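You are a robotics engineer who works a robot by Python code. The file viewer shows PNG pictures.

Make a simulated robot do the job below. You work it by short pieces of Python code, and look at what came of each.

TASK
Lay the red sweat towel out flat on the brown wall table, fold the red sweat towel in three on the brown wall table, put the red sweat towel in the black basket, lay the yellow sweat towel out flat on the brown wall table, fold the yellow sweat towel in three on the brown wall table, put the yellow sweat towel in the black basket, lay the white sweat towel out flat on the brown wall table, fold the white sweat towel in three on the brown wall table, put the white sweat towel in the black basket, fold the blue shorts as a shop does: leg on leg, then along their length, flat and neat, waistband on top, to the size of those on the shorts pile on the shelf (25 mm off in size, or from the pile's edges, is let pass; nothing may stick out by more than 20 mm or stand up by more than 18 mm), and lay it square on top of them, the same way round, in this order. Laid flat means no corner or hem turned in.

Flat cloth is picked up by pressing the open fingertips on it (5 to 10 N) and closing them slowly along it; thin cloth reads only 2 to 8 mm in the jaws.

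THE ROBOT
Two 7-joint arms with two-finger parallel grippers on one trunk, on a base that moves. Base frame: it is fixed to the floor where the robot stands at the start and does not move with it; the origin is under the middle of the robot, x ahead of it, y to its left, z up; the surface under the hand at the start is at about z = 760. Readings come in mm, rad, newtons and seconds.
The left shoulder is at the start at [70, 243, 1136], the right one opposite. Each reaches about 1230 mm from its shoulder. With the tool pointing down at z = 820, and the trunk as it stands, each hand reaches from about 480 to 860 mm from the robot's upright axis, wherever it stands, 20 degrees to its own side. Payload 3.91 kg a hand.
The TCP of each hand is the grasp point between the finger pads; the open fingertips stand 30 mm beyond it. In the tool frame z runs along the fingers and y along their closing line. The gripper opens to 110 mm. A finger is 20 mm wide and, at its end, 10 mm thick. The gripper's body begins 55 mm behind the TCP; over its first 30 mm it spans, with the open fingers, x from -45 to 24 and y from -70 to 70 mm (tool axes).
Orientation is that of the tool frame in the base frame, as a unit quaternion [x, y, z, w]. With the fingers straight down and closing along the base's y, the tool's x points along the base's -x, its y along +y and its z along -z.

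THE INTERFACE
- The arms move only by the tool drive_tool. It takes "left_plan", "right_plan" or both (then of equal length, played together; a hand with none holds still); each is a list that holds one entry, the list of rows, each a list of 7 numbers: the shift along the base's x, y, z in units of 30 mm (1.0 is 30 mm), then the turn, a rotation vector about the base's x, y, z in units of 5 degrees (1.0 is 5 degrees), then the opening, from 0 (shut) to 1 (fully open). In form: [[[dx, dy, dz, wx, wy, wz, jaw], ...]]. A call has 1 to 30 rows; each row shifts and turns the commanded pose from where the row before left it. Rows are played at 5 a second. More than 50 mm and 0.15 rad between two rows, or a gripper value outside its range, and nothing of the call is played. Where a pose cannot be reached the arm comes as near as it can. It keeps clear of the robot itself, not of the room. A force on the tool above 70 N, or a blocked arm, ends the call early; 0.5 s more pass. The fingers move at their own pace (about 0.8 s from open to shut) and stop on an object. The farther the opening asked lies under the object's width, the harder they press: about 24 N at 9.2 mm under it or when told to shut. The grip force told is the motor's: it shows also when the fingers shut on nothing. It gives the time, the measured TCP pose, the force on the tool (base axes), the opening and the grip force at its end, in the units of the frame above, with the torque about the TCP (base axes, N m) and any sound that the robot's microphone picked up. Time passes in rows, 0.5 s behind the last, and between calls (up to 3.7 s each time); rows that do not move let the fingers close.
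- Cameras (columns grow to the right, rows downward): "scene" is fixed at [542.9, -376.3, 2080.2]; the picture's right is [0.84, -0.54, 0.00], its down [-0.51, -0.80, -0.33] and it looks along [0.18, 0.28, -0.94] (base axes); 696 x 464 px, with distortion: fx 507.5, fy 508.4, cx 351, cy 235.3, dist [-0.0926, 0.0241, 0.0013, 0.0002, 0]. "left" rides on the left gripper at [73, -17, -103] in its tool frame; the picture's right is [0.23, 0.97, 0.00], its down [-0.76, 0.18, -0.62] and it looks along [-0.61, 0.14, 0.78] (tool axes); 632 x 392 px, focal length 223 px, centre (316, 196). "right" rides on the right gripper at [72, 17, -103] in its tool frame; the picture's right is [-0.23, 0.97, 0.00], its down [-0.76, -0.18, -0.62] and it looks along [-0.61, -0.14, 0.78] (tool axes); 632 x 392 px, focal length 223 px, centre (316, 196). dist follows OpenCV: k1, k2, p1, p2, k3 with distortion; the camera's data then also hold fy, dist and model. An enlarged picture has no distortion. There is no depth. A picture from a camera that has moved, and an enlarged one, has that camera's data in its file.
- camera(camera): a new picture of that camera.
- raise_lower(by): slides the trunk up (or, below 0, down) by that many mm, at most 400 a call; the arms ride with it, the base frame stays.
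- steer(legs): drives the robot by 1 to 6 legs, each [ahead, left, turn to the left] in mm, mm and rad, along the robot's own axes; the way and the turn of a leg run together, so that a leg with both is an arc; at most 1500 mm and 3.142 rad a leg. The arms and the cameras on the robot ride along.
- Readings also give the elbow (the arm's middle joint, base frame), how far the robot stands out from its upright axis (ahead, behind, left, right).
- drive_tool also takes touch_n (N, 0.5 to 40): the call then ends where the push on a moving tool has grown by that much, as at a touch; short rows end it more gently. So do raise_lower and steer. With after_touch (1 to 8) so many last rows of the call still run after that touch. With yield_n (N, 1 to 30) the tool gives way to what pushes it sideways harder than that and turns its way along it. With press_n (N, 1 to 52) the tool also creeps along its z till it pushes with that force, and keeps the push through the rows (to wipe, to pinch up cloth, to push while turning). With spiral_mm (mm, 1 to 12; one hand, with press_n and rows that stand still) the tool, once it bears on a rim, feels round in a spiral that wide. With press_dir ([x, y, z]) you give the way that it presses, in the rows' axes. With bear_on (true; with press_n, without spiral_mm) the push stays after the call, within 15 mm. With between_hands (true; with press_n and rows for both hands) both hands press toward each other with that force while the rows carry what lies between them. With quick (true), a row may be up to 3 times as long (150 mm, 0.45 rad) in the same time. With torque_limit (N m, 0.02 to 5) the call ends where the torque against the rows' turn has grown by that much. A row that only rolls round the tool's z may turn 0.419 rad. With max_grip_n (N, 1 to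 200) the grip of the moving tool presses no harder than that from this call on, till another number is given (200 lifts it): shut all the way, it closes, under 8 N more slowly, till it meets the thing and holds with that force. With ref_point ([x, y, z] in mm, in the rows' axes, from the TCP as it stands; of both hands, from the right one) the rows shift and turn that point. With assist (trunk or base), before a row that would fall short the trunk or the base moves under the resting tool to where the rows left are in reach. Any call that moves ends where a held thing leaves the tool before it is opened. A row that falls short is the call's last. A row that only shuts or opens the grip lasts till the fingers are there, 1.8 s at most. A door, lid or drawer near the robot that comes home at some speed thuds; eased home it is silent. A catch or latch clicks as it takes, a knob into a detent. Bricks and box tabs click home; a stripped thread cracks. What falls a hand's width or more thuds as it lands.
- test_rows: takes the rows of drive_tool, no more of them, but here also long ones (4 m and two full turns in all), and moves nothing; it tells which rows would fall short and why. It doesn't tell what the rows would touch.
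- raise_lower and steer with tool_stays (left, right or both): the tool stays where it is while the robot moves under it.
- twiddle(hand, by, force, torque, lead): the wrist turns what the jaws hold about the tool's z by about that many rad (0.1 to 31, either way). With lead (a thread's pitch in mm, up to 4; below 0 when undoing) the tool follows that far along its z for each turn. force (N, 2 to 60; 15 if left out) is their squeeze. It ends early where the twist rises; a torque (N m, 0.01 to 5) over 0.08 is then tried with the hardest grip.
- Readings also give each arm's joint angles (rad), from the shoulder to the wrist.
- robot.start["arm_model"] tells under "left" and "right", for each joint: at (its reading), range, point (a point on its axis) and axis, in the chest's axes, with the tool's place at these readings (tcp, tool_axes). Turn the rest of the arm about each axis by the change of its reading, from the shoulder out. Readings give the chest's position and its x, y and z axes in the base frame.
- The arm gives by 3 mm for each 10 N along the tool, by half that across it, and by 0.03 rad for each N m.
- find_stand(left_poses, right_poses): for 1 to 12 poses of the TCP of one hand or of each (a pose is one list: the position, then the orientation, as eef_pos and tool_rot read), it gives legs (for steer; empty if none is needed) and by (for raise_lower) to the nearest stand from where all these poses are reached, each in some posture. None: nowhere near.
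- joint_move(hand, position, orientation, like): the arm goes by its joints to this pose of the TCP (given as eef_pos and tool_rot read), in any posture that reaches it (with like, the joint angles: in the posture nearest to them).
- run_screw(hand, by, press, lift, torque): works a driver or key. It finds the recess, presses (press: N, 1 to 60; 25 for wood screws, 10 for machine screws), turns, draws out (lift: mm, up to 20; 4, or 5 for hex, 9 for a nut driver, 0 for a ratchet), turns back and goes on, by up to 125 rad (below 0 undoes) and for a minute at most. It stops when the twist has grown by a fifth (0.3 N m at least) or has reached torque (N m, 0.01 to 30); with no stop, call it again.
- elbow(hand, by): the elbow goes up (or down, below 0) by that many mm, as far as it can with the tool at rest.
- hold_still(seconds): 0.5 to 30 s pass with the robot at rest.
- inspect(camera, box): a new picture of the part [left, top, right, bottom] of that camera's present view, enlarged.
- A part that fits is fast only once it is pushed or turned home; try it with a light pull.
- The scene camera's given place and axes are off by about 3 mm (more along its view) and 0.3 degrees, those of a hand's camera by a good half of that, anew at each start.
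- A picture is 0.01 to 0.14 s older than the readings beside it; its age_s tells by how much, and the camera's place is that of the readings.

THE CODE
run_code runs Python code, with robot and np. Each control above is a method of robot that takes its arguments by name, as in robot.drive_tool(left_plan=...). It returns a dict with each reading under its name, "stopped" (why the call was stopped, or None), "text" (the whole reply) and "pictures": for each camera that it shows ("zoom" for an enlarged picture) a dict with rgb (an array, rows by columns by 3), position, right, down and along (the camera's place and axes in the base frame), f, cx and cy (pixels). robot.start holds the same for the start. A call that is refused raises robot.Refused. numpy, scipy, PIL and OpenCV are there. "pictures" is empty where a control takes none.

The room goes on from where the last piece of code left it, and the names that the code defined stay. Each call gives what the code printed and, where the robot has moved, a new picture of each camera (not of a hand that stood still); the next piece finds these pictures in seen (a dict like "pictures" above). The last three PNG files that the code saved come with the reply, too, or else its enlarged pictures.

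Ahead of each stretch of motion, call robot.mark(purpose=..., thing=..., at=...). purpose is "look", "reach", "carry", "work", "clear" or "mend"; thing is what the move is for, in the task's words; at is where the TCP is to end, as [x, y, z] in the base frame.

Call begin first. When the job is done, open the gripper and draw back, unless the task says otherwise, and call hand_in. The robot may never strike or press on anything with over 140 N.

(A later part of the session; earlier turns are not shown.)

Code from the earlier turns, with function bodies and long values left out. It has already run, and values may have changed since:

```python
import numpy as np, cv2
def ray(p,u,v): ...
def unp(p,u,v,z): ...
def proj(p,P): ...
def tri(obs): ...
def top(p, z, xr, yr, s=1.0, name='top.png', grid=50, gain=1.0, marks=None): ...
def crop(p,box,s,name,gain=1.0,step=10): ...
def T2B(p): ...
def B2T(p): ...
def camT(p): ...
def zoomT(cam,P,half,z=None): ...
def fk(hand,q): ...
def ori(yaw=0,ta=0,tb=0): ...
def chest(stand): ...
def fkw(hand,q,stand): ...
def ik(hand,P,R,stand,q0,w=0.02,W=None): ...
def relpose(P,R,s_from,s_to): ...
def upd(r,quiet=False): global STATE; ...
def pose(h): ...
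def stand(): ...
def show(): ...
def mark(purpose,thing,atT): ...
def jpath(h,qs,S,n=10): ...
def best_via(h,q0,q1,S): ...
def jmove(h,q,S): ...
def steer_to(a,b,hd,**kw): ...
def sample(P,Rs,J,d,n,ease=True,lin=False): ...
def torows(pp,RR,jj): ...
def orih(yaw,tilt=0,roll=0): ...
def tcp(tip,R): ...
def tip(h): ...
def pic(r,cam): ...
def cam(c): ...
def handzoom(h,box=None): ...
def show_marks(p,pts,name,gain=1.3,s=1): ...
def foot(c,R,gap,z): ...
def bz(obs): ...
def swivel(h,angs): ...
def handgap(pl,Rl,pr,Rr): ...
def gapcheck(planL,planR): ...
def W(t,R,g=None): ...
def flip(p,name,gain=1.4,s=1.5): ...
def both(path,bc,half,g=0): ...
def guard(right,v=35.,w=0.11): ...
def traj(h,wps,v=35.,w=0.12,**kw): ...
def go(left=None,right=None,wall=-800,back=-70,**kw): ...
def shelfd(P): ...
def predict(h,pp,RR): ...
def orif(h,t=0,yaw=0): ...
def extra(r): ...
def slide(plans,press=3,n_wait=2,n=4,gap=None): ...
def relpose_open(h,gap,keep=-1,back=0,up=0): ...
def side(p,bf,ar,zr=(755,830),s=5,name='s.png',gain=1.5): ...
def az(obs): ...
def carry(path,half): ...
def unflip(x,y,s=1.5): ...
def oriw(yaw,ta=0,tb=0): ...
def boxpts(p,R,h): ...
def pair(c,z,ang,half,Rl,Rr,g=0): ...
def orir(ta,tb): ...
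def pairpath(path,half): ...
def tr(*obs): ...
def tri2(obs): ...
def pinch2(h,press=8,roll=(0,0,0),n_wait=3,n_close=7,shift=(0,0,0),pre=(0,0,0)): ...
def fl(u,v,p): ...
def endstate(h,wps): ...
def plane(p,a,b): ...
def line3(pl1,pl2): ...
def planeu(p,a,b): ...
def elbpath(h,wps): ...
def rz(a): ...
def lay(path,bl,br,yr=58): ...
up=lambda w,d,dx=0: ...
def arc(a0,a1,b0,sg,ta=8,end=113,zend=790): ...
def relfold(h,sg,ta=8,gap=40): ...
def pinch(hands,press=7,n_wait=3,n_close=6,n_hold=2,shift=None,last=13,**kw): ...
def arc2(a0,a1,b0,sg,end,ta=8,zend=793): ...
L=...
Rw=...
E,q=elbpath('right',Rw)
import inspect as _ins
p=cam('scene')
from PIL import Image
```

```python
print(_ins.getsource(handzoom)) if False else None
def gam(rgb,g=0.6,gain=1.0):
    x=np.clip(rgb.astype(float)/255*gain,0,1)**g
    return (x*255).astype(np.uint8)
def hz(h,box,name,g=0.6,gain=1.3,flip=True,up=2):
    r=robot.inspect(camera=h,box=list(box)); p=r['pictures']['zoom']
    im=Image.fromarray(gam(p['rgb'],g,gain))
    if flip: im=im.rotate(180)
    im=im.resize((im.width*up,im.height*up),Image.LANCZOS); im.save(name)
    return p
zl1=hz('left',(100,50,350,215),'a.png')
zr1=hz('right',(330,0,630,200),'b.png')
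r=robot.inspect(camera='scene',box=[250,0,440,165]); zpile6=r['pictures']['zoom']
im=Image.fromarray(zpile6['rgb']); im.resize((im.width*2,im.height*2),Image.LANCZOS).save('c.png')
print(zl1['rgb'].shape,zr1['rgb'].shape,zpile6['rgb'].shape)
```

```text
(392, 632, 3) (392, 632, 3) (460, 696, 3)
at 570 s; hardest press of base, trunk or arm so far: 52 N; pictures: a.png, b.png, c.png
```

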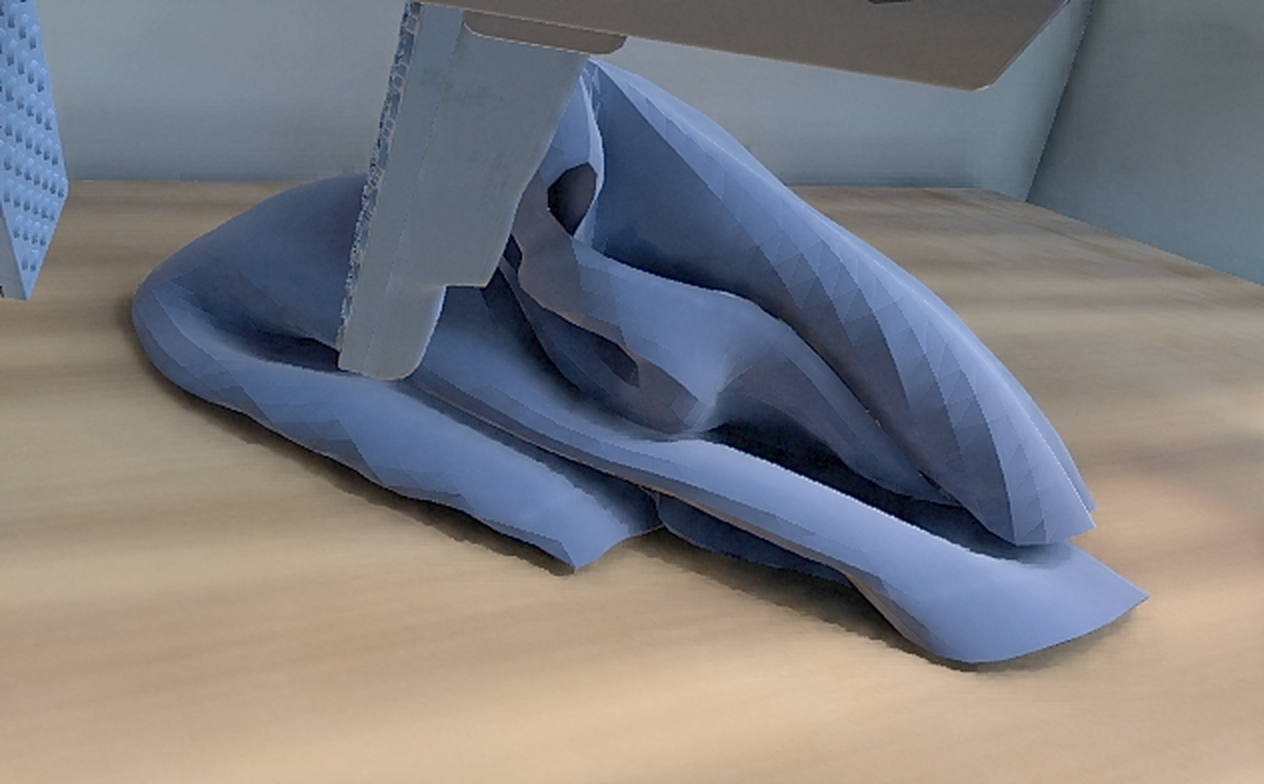

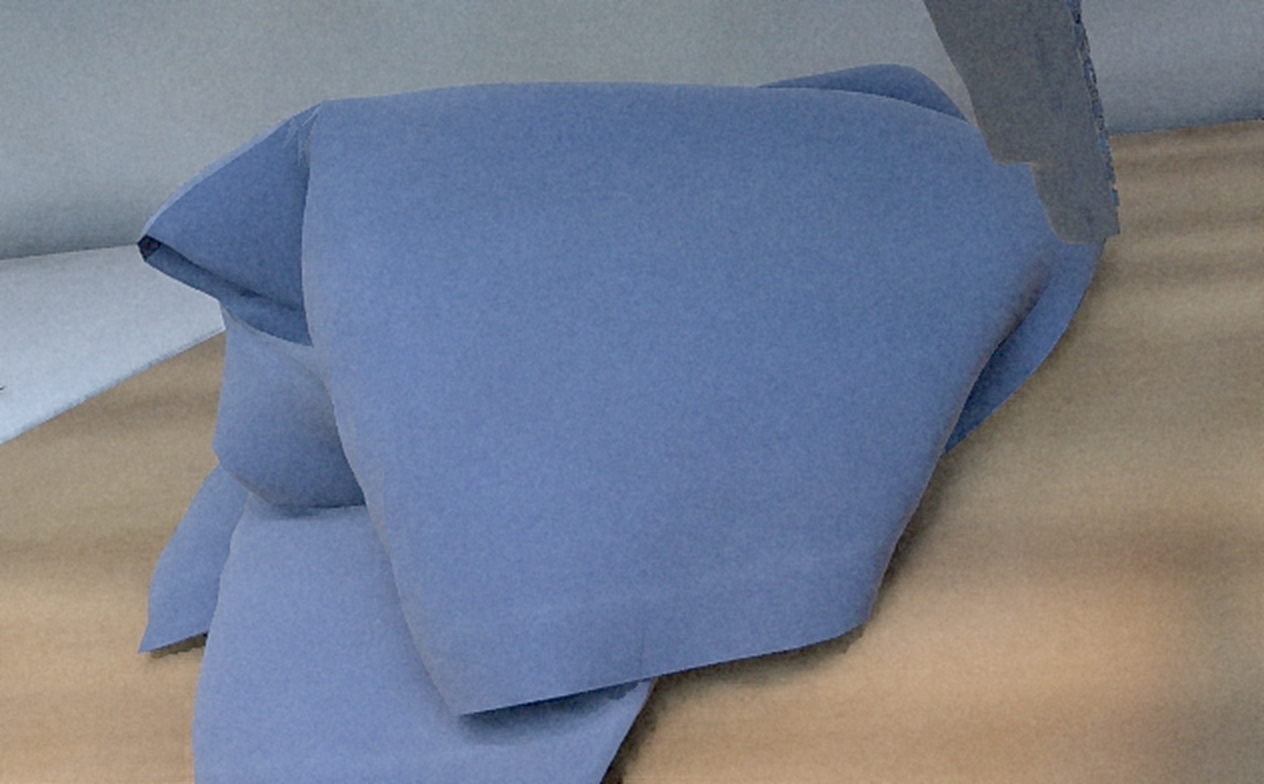

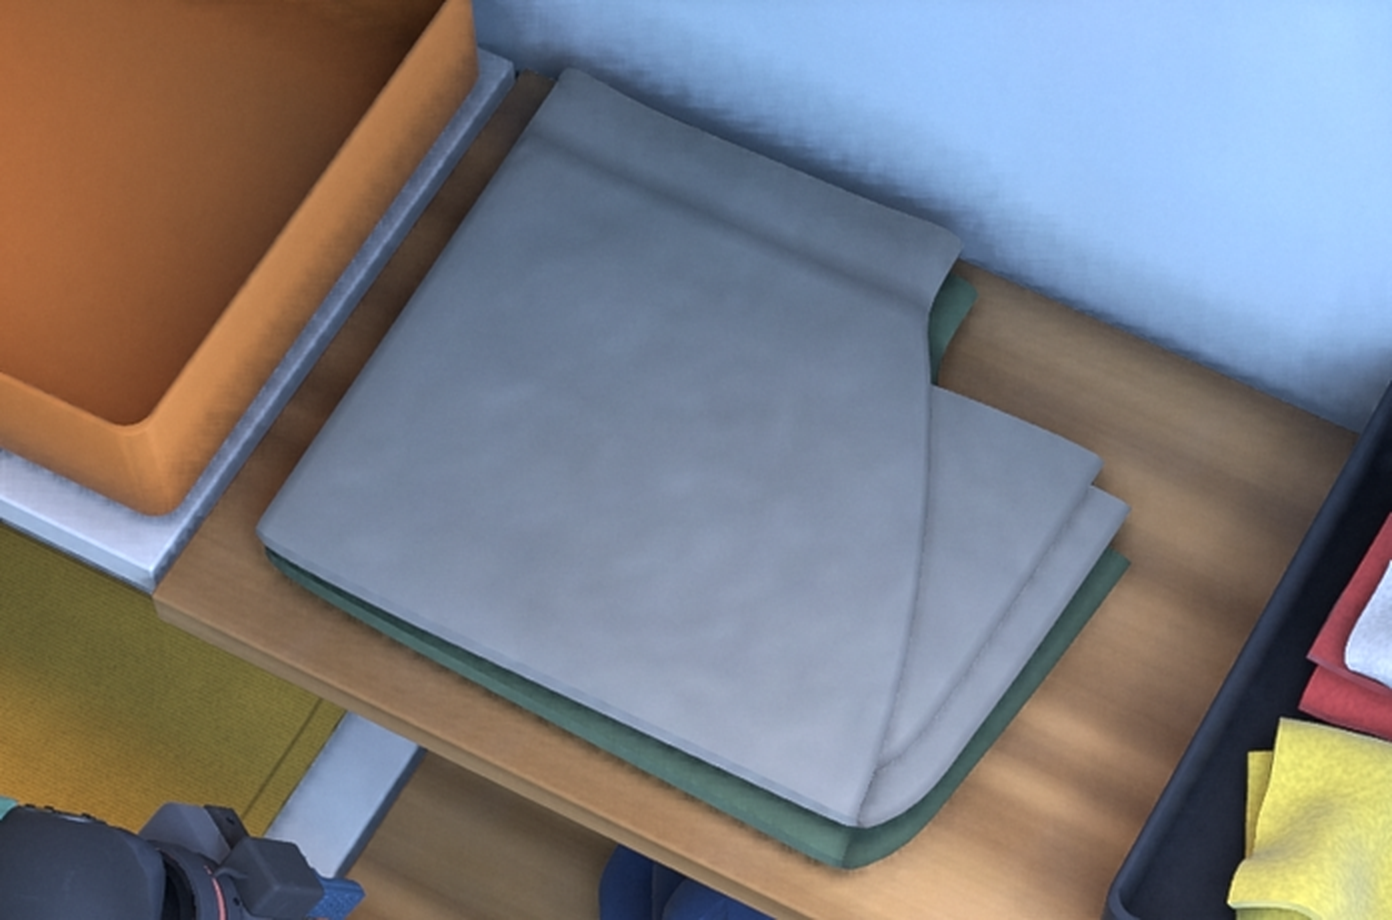

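```python
import cv2
def enh(rgb,clip=3.0,blur=1.2):
    g=cv2.GaussianBlur(rgb.astype(np.float32).sum(2)/3,(0,0),blur)
    bg=cv2.GaussianBlur(g,(0,0),14)
    x=np.clip(128+ (g/(bg+1)-1)*128*clip,0,255)
    return x.astype(np.uint8)
def hz2(h,box,name,n=3,clip=6,flip=True,blur=1.0):
    ps=[robot.inspect(camera=h,box=list(box))['pictures']['zoom'] for i in range(n)]
    rgb=np.mean([p['rgb'].astype(float) for p in ps],0)
    a=gam(rgb,0.6,1.3); e=enh(rgb,clip,blur); e=np.dstack([e]*3)
    if flip: a=a[::-1,::-1]; e=e[::-1,::-1]
    im=Image.fromarray(np.vstack([a,e])); im=im.resize((int(im.width*1.6),int(im.height*1.6)),Image.LANCZOS); im.save(name)
    p=dict(ps[0]); p['rgb']=rgb.astype(np.uint8); return p
za=hz2('right',(400,0,610,130),'a.png')
zb_=hz2('left',(110,65,260,160),'b.png')
zc=hz2('scene',(315,140,425,235),'c.png',flip=False)
```

```text
at 570 s; hardest press of base, trunk or arm so far: 52 N; pictures: a.png, b.png, c.png
```

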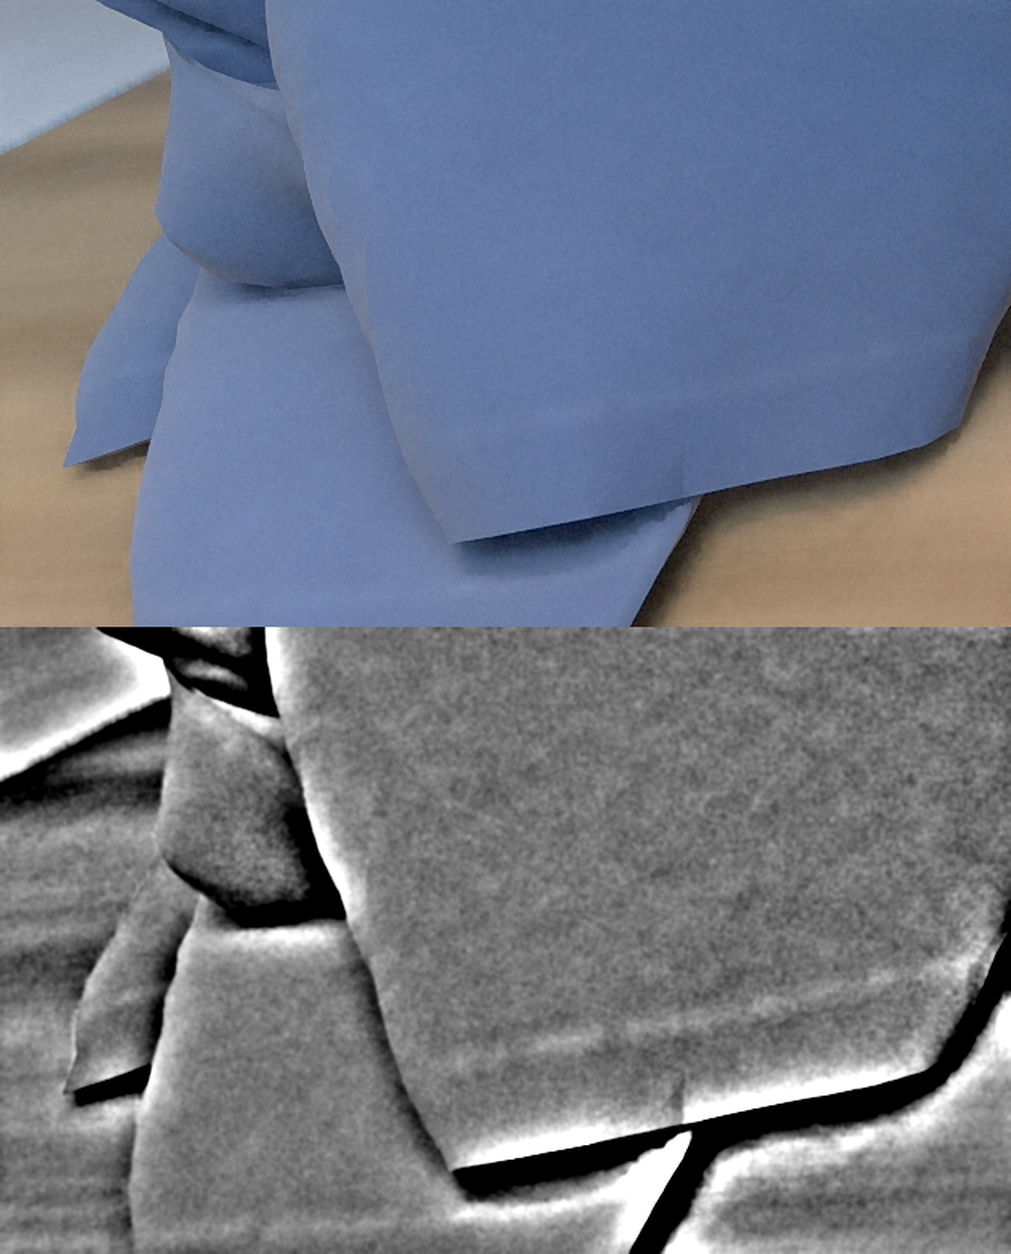

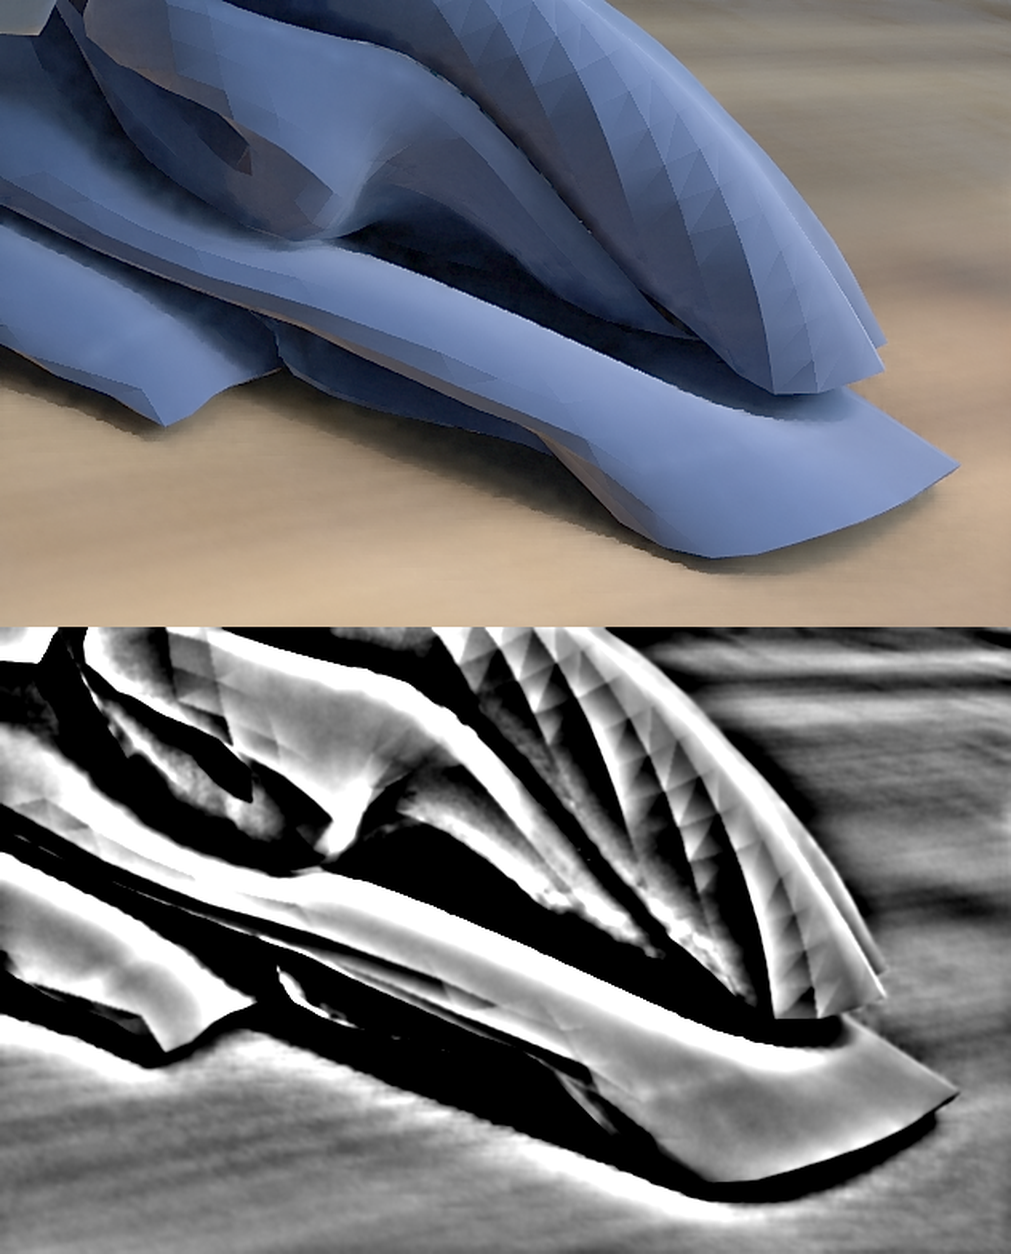

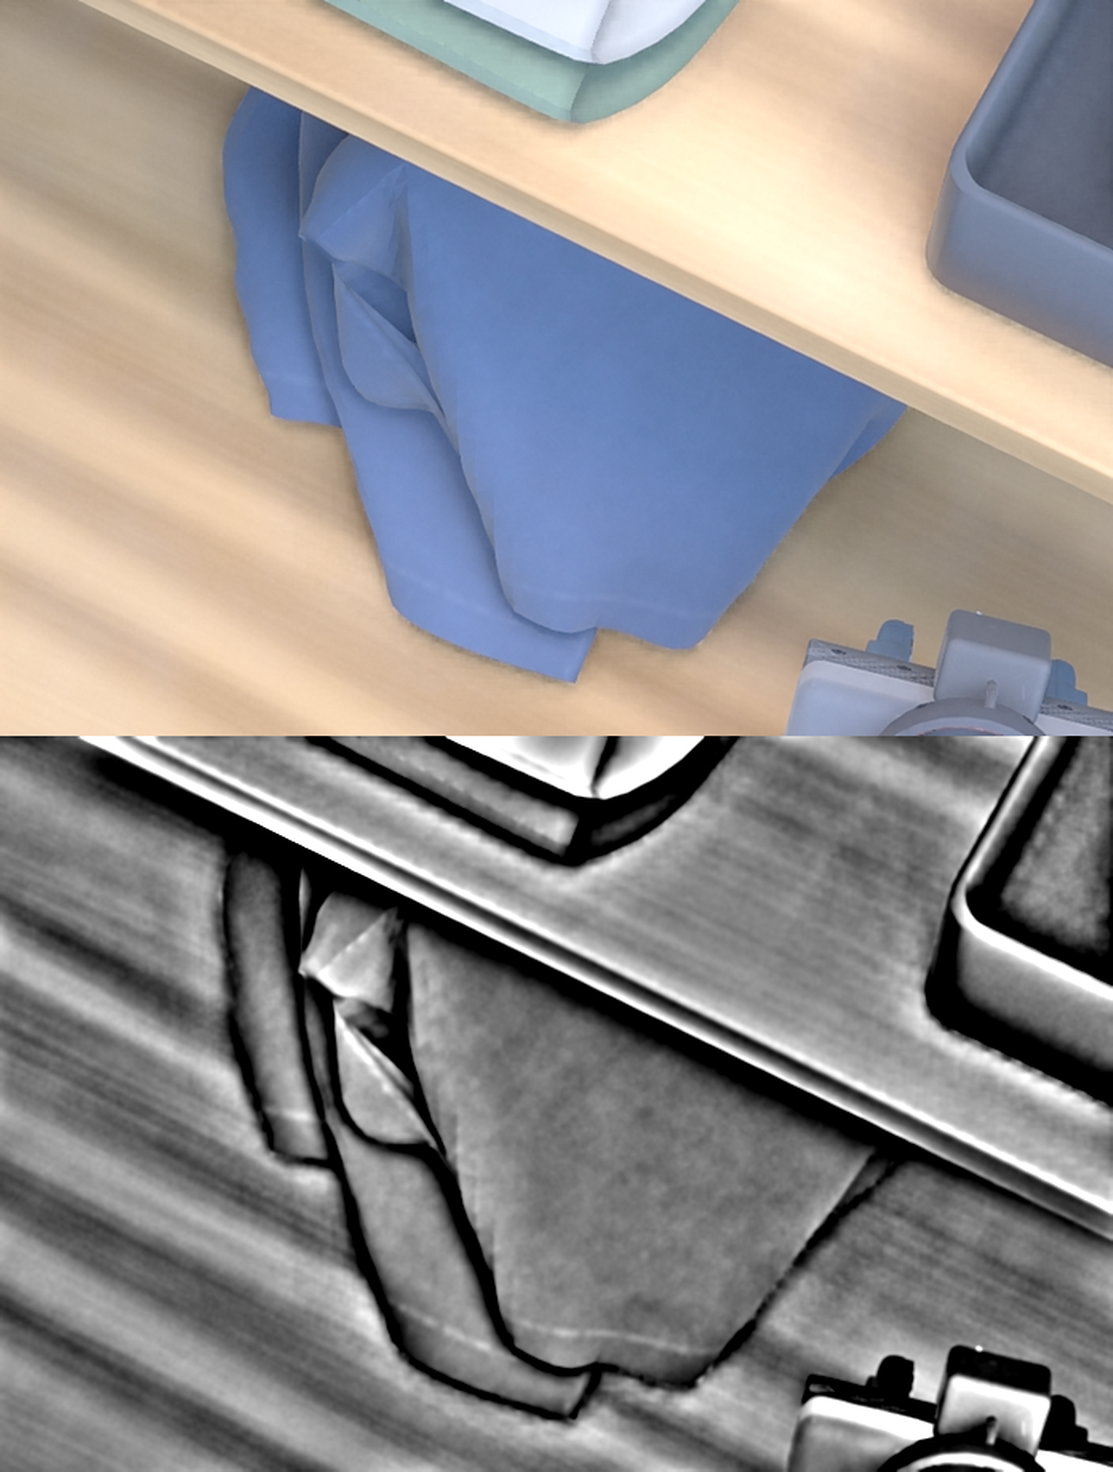

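```python
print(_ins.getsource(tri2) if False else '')
def F(p,u,v,s=2.0):
    H,Wd=p['rgb'].shape[:2]
    return (p,Wd-1-u/s,H-1-v/s)
def N(p,u,v,s=1.6): return (p,u/s,v/s)
print('peak',tri2([F(zl1,595,62),F(zr1,320,103),N(zc,403,170)]))
print('cone',tri2([F(zl1,588,168),F(zr1,146,236),N(zc,303,235)]))
print('cone2',tri2([F(zr1,146,236),N(zc,303,235)]))
print('botcorner',tri2([F(zl1,575,570),F(zr1,140,652),N(zc,272,415)]))
print('midcorner',tri2([F(zl1,1148,598),N(zc,576,682)]))
print('topleg hemL',tri2([F(zl1,1015,543),F(zr1,462,714),N(zc,520,615)]))
print('knee',tri2([F(zl1,705,425),F(zr1,280,508),N(zc,385,408)]))
```

```text
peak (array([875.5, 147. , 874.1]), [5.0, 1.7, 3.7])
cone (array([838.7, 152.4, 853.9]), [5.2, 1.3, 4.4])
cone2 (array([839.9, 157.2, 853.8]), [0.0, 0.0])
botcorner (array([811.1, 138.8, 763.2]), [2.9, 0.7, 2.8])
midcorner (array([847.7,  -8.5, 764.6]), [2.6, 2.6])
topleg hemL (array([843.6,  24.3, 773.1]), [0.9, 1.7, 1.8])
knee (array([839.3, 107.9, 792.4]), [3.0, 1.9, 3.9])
at 570 s; hardest press of base, trunk or arm so far: 52 N; pictures: none, as the robot has not moved
```

```python
def triT(obs):
    P,e=tri2(obs); return np.round(B2T(P),1),e
print('peak',triT([F(zl1,595,62),F(zr1,320,103),N(zc,403,170)]))
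print('cone',triT([F(zr1,146,236),N(zc,303,235)]))
print('botcorner',triT([F(zl1,575,570),F(zr1,140,652),N(zc,272,415)]))
print('midcorner',triT([F(zl1,1148,598),N(zc,576,682)]))
print('topleg hemL',triT([F(zl1,1015,543),F(zr1,462,714),N(zc,520,615)]))
print('knee',triT([F(zl1,705,425),F(zr1,280,508),N(zc,385,408)]))
za2=hz2('right',(520,90,620,185),'a.png',clip=4)
zb2=hz2('left',(190,115,270,210),'b.png',clip=4)
zc2=hz2('scene',(330,148,375,190),'c.png',flip=False,clip=4,blur=2)
```

```text
peak (array([ 837.5, -294.4,  874.1]), [5.0, 1.7, 3.7])
cone (array([ 811.3, -268.3,  853.8]), [0.0, 0.0])
botcorner (array([ 777.2, -270.5,  763.2]), [2.9, 0.7, 2.8])
midcorner (array([ 738. , -417.1,  764.6]), [2.6, 2.6])
topleg hemL (array([ 750.3, -386.4,  773.1]), [0.9, 1.7, 1.8])
knee (array([ 786.9, -311.2,  792.4]), [3.0, 1.9, 3.9])
at 570 s; hardest press of base, trunk or arm so far: 52 N; pictures: a.png, b.png, c.png
```

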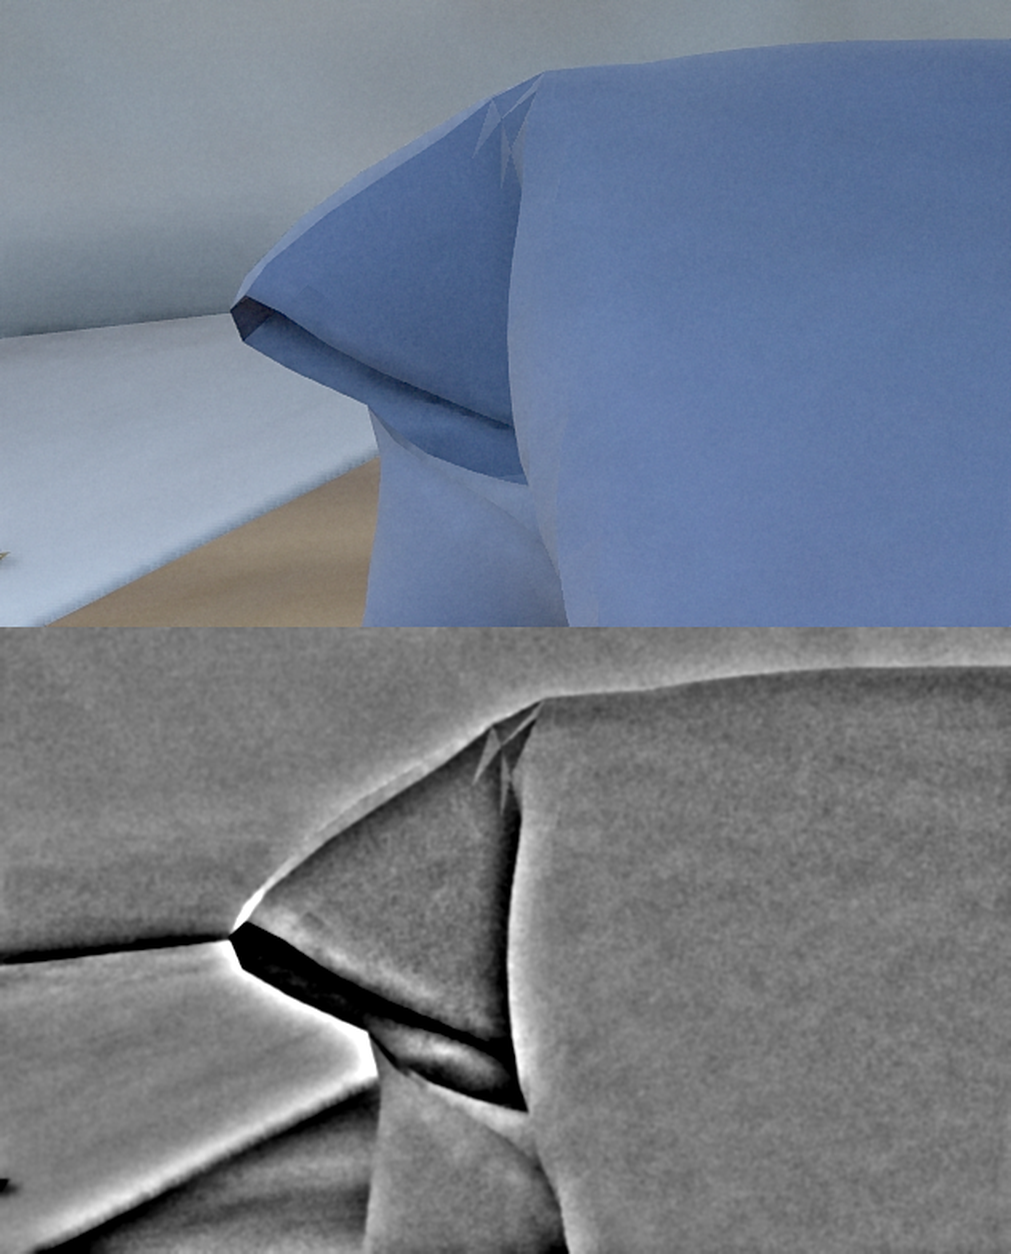

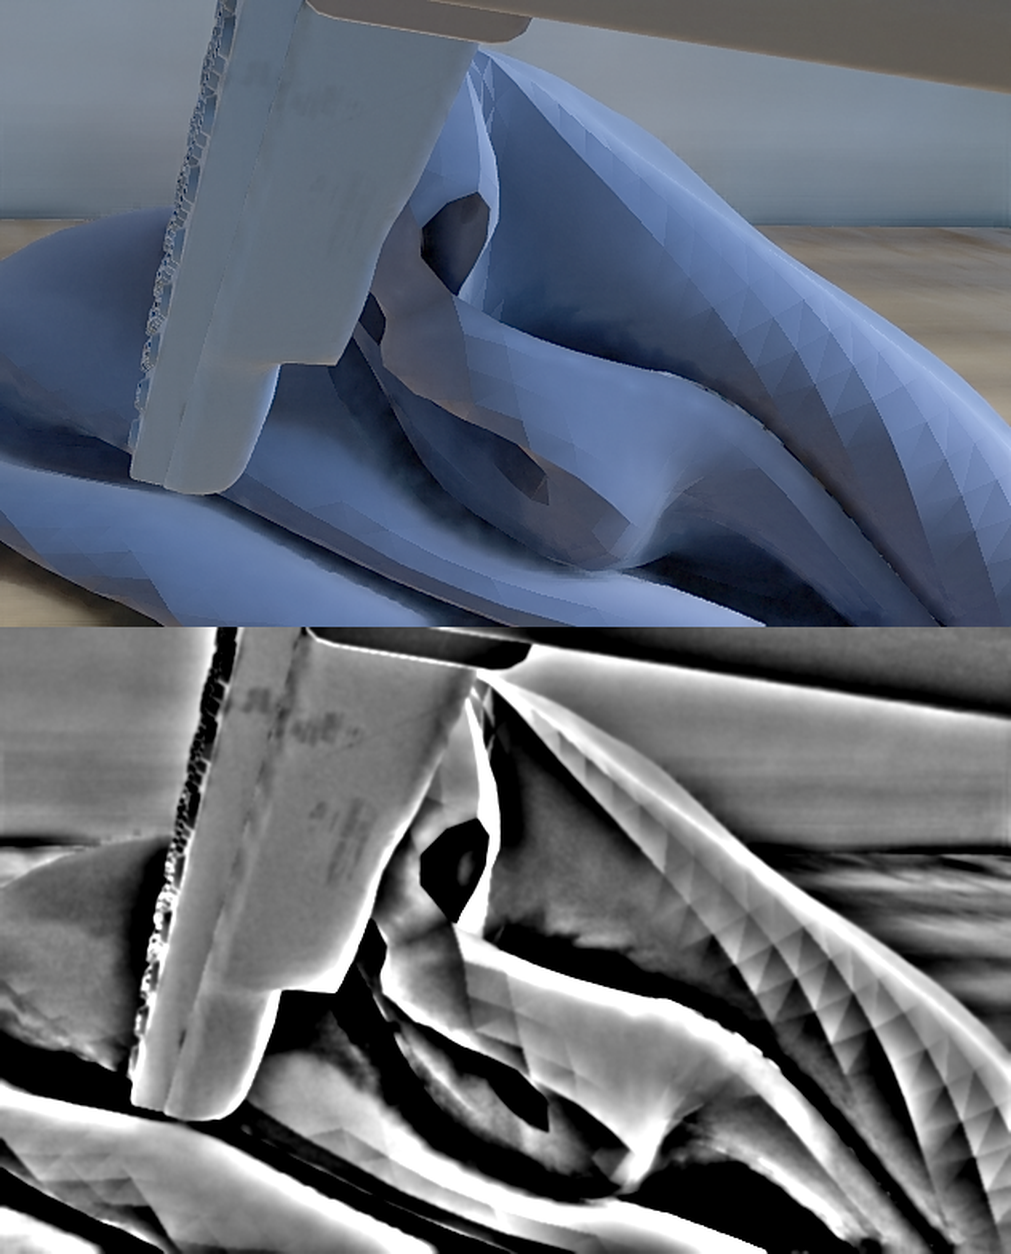

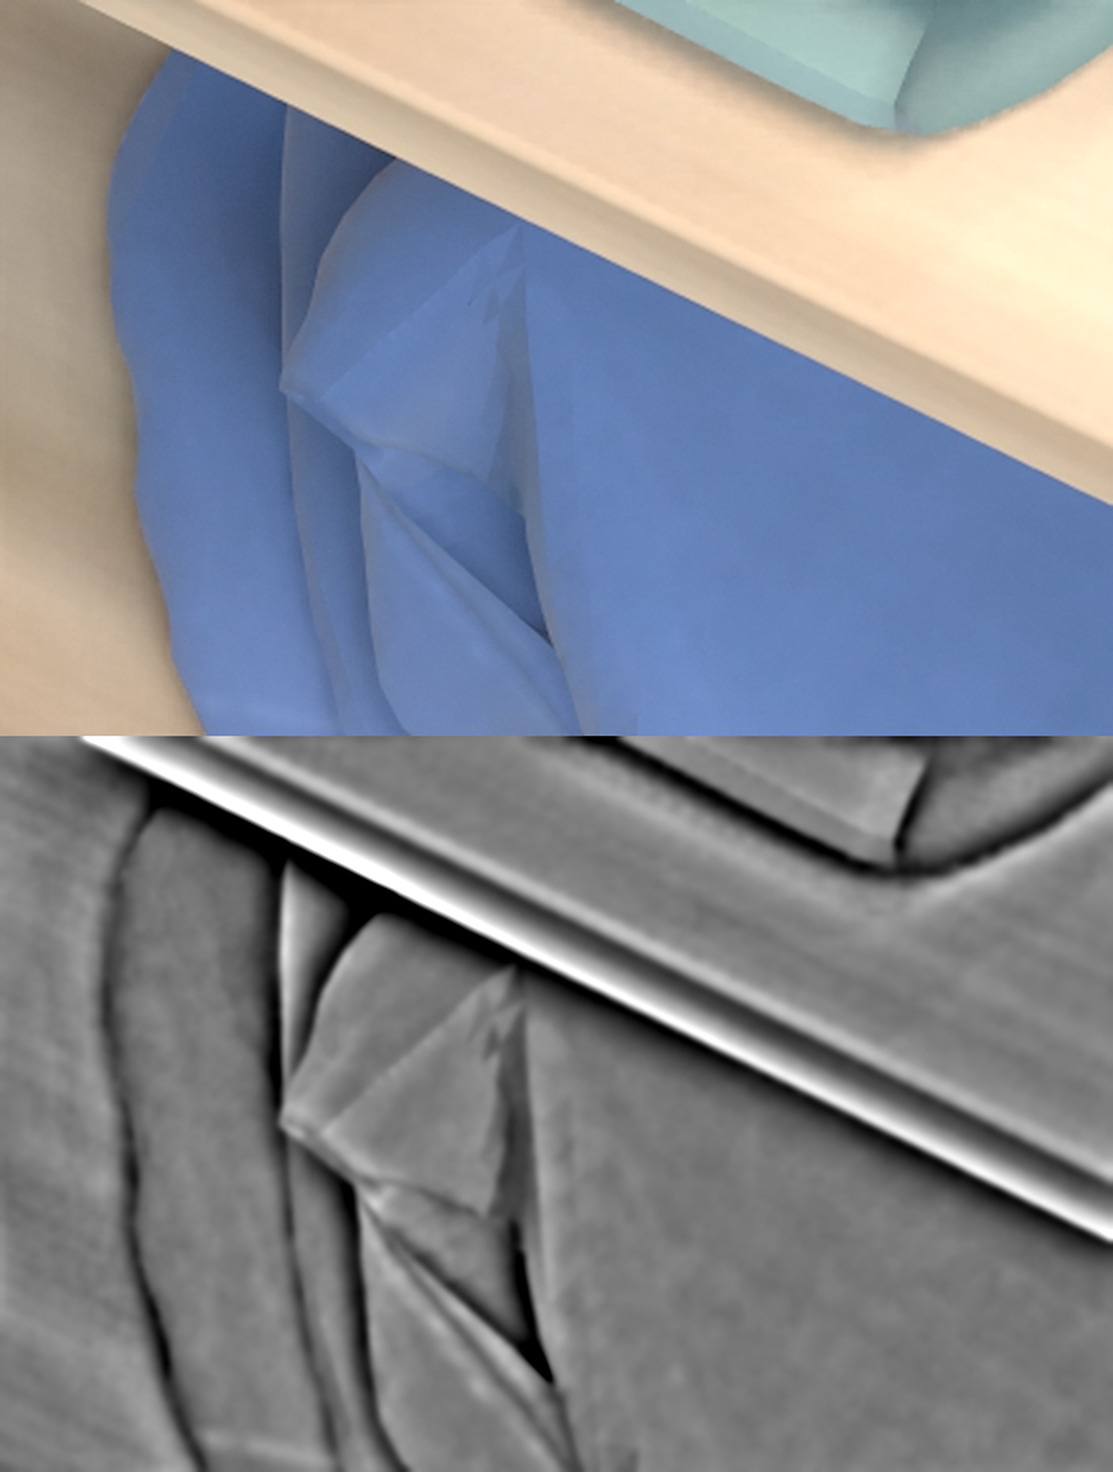

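```python
for nm,fn in [('zshL','a.png'),('zsh','b.png'),('zb','c.png')]:
    p=globals()[nm]
    print(nm,type(p), np.round(B2T(np.array(p['position']))) if isinstance(p,dict) else None)
    rgb=p['rgb']; a=gam(rgb,0.6,1.3); e=np.dstack([enh(rgb,5,1.3)]*3)
    im=Image.fromarray(np.vstack([a[::-1,::-1],e[::-1,::-1]])); im=im.resize((int(im.width*1.6),int(im.height*1.6)),Image.LANCZOS); im.save(fn)
```

```text
zshL <class 'dict'> [ 325. -625.  984.]
zsh <class 'dict'> [ 185. -834. 1164.]
zb <class 'dict'> [  41. -814. 1405.]
at 570 s; hardest press of base, trunk or arm so far: 52 N; pictures: a.png, b.png, c.png
```

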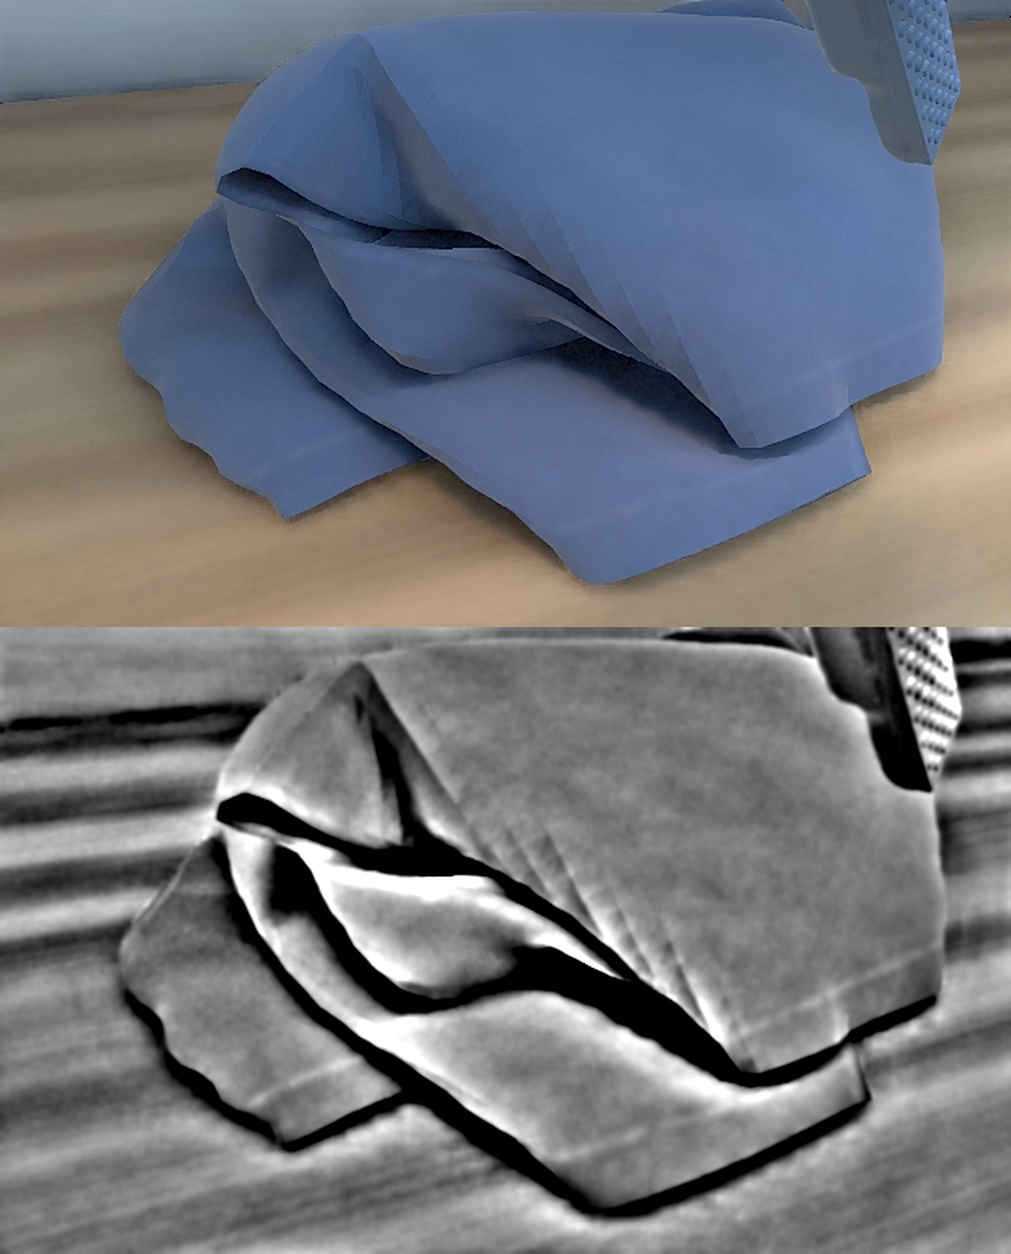

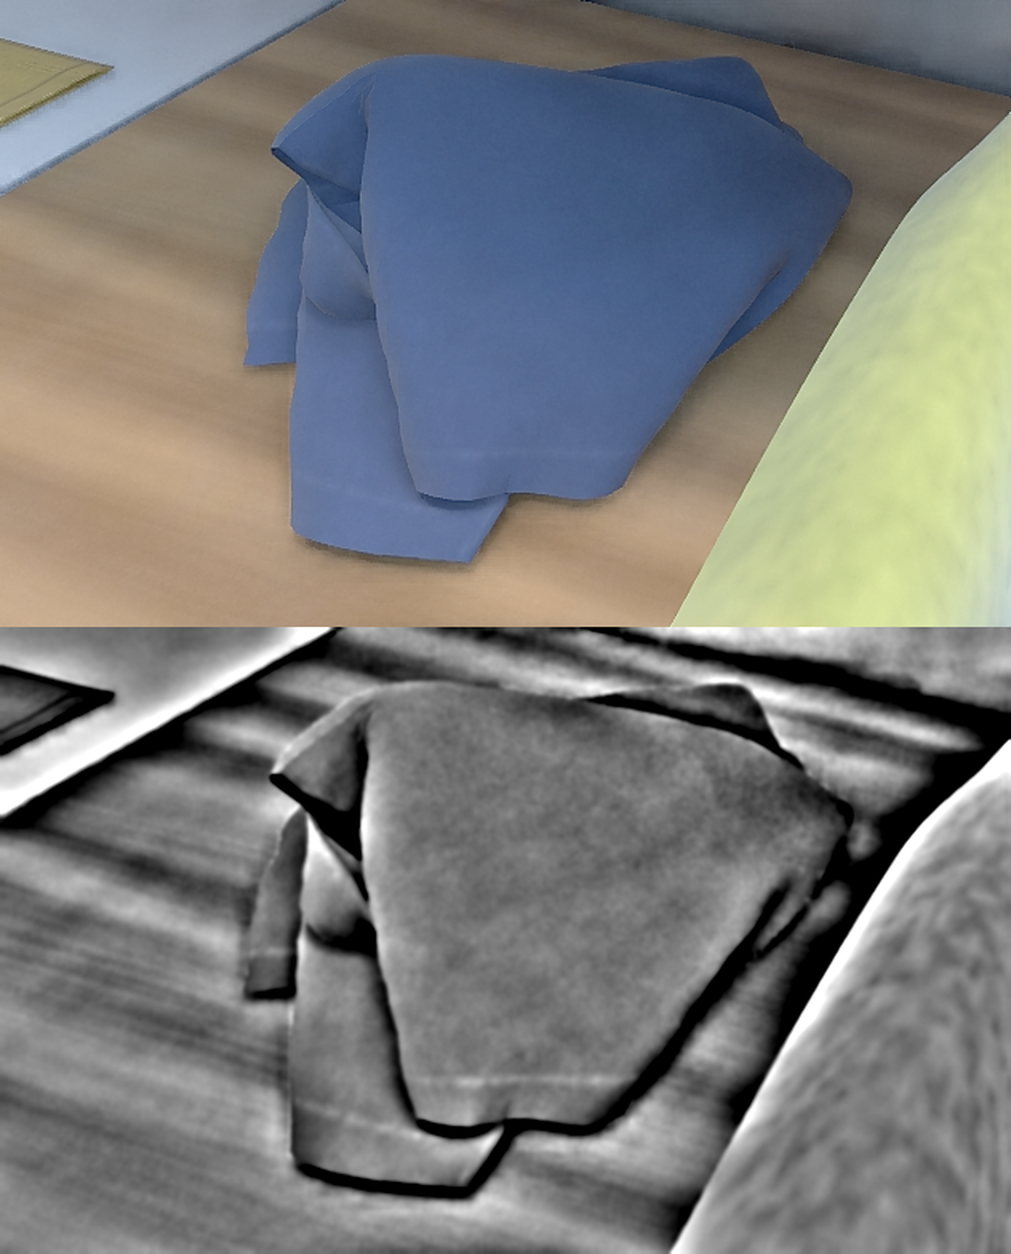

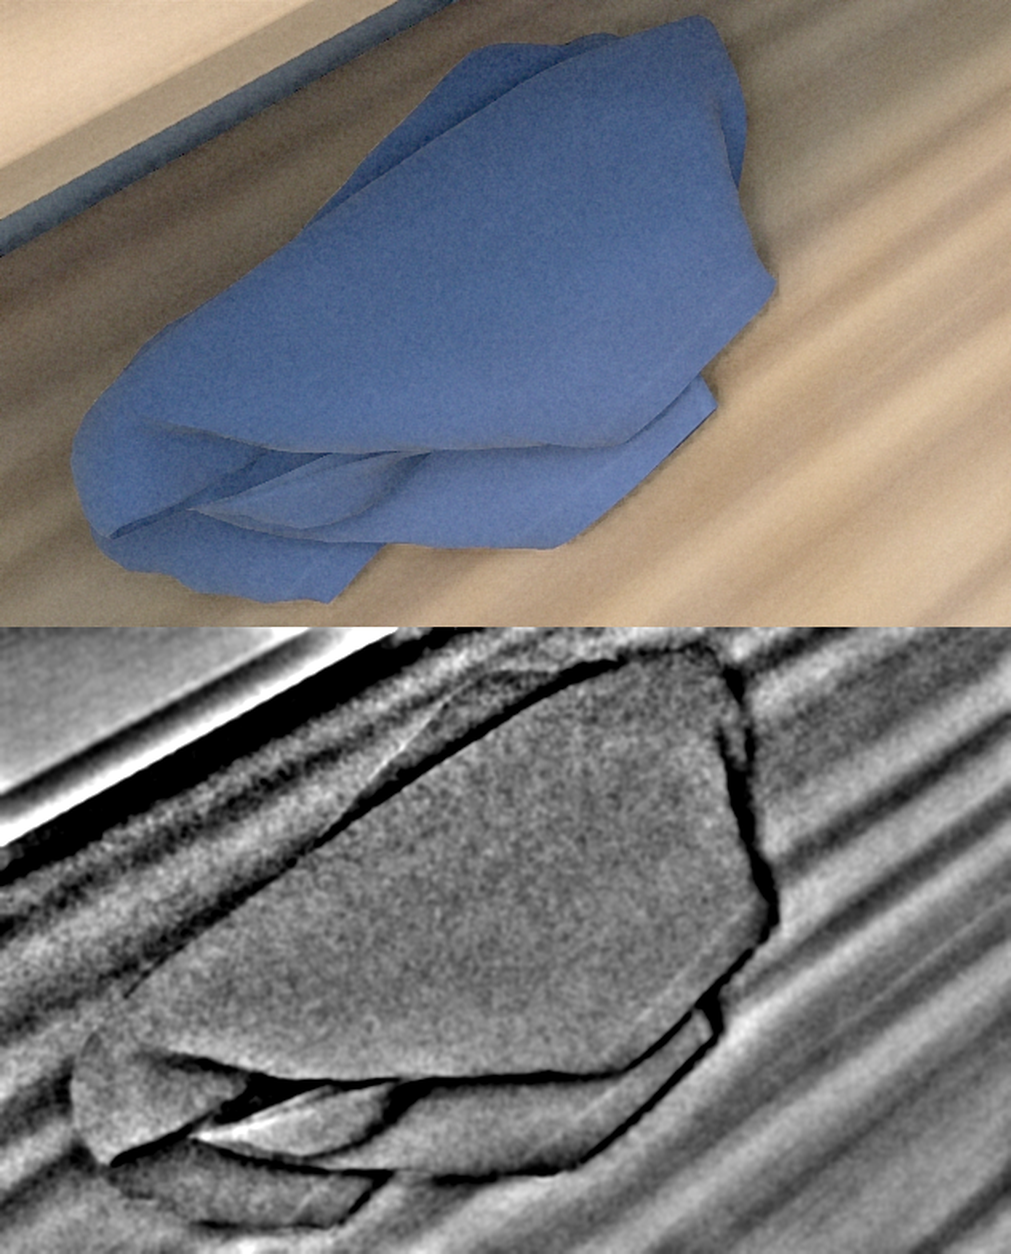

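```python
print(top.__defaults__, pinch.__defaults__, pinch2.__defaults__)
top(zc,766,(700,900),(-480,-180),s=3.5,name='a.png',grid=20,gain=1.6)
import dis,io
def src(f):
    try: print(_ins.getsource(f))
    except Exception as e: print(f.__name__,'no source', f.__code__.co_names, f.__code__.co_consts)
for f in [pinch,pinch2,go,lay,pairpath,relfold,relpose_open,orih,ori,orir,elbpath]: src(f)
```

```text
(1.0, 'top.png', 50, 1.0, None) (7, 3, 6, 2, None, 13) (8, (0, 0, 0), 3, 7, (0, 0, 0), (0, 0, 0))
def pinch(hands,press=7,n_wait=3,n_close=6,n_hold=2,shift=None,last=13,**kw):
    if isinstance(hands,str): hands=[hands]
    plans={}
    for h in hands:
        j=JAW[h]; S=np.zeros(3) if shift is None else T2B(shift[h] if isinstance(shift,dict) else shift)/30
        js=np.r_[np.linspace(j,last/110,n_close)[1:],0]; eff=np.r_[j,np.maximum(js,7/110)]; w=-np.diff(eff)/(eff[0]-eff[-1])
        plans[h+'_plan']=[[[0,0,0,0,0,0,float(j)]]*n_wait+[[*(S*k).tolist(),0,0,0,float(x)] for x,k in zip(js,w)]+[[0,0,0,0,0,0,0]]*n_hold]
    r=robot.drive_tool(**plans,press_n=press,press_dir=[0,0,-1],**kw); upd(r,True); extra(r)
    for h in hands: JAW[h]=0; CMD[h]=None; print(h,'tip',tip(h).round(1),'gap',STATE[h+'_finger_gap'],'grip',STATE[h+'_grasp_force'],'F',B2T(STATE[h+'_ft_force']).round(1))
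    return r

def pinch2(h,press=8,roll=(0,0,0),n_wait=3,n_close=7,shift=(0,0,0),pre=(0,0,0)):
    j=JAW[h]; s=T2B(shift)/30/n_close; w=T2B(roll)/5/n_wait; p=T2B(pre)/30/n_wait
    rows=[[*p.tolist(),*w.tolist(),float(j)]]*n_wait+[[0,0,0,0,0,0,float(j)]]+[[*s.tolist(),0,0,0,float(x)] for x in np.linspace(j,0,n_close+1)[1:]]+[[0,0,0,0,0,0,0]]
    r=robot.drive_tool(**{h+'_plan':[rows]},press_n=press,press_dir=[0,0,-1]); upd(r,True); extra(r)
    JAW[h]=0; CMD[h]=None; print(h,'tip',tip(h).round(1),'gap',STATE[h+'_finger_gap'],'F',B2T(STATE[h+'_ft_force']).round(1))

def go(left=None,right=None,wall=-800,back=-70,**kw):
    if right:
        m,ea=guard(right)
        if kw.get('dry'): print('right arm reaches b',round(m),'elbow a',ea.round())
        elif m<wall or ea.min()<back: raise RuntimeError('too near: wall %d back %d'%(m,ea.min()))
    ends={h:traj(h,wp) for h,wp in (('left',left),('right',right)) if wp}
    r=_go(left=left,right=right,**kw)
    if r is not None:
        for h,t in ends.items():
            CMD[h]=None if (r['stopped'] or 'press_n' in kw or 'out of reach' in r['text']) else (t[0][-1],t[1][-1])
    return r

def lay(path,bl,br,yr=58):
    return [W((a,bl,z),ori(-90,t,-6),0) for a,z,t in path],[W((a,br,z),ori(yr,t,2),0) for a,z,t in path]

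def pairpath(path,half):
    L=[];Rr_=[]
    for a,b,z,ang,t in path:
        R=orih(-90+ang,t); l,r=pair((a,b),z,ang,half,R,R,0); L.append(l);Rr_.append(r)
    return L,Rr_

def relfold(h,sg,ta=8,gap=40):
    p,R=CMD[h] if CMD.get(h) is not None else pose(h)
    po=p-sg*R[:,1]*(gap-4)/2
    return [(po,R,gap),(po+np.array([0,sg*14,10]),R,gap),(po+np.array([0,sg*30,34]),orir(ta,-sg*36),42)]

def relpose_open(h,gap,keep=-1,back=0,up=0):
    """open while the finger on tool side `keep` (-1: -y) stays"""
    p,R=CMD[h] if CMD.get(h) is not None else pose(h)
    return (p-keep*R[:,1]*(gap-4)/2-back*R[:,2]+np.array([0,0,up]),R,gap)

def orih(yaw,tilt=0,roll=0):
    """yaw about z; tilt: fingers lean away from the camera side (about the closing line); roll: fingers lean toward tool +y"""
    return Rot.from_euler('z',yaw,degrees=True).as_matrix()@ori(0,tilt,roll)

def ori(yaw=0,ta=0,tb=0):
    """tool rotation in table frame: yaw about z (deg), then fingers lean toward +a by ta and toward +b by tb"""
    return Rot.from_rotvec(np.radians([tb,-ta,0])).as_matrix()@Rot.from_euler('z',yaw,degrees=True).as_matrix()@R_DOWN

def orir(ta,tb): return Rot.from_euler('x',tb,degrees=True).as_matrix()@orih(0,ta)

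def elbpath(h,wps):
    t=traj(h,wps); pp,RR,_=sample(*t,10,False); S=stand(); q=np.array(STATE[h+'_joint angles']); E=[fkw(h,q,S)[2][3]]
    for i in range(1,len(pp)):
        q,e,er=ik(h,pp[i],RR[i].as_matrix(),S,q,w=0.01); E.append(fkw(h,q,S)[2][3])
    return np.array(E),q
at 570 s; hardest press of base, trunk or arm so far: 52 N; pictures: a.png
```

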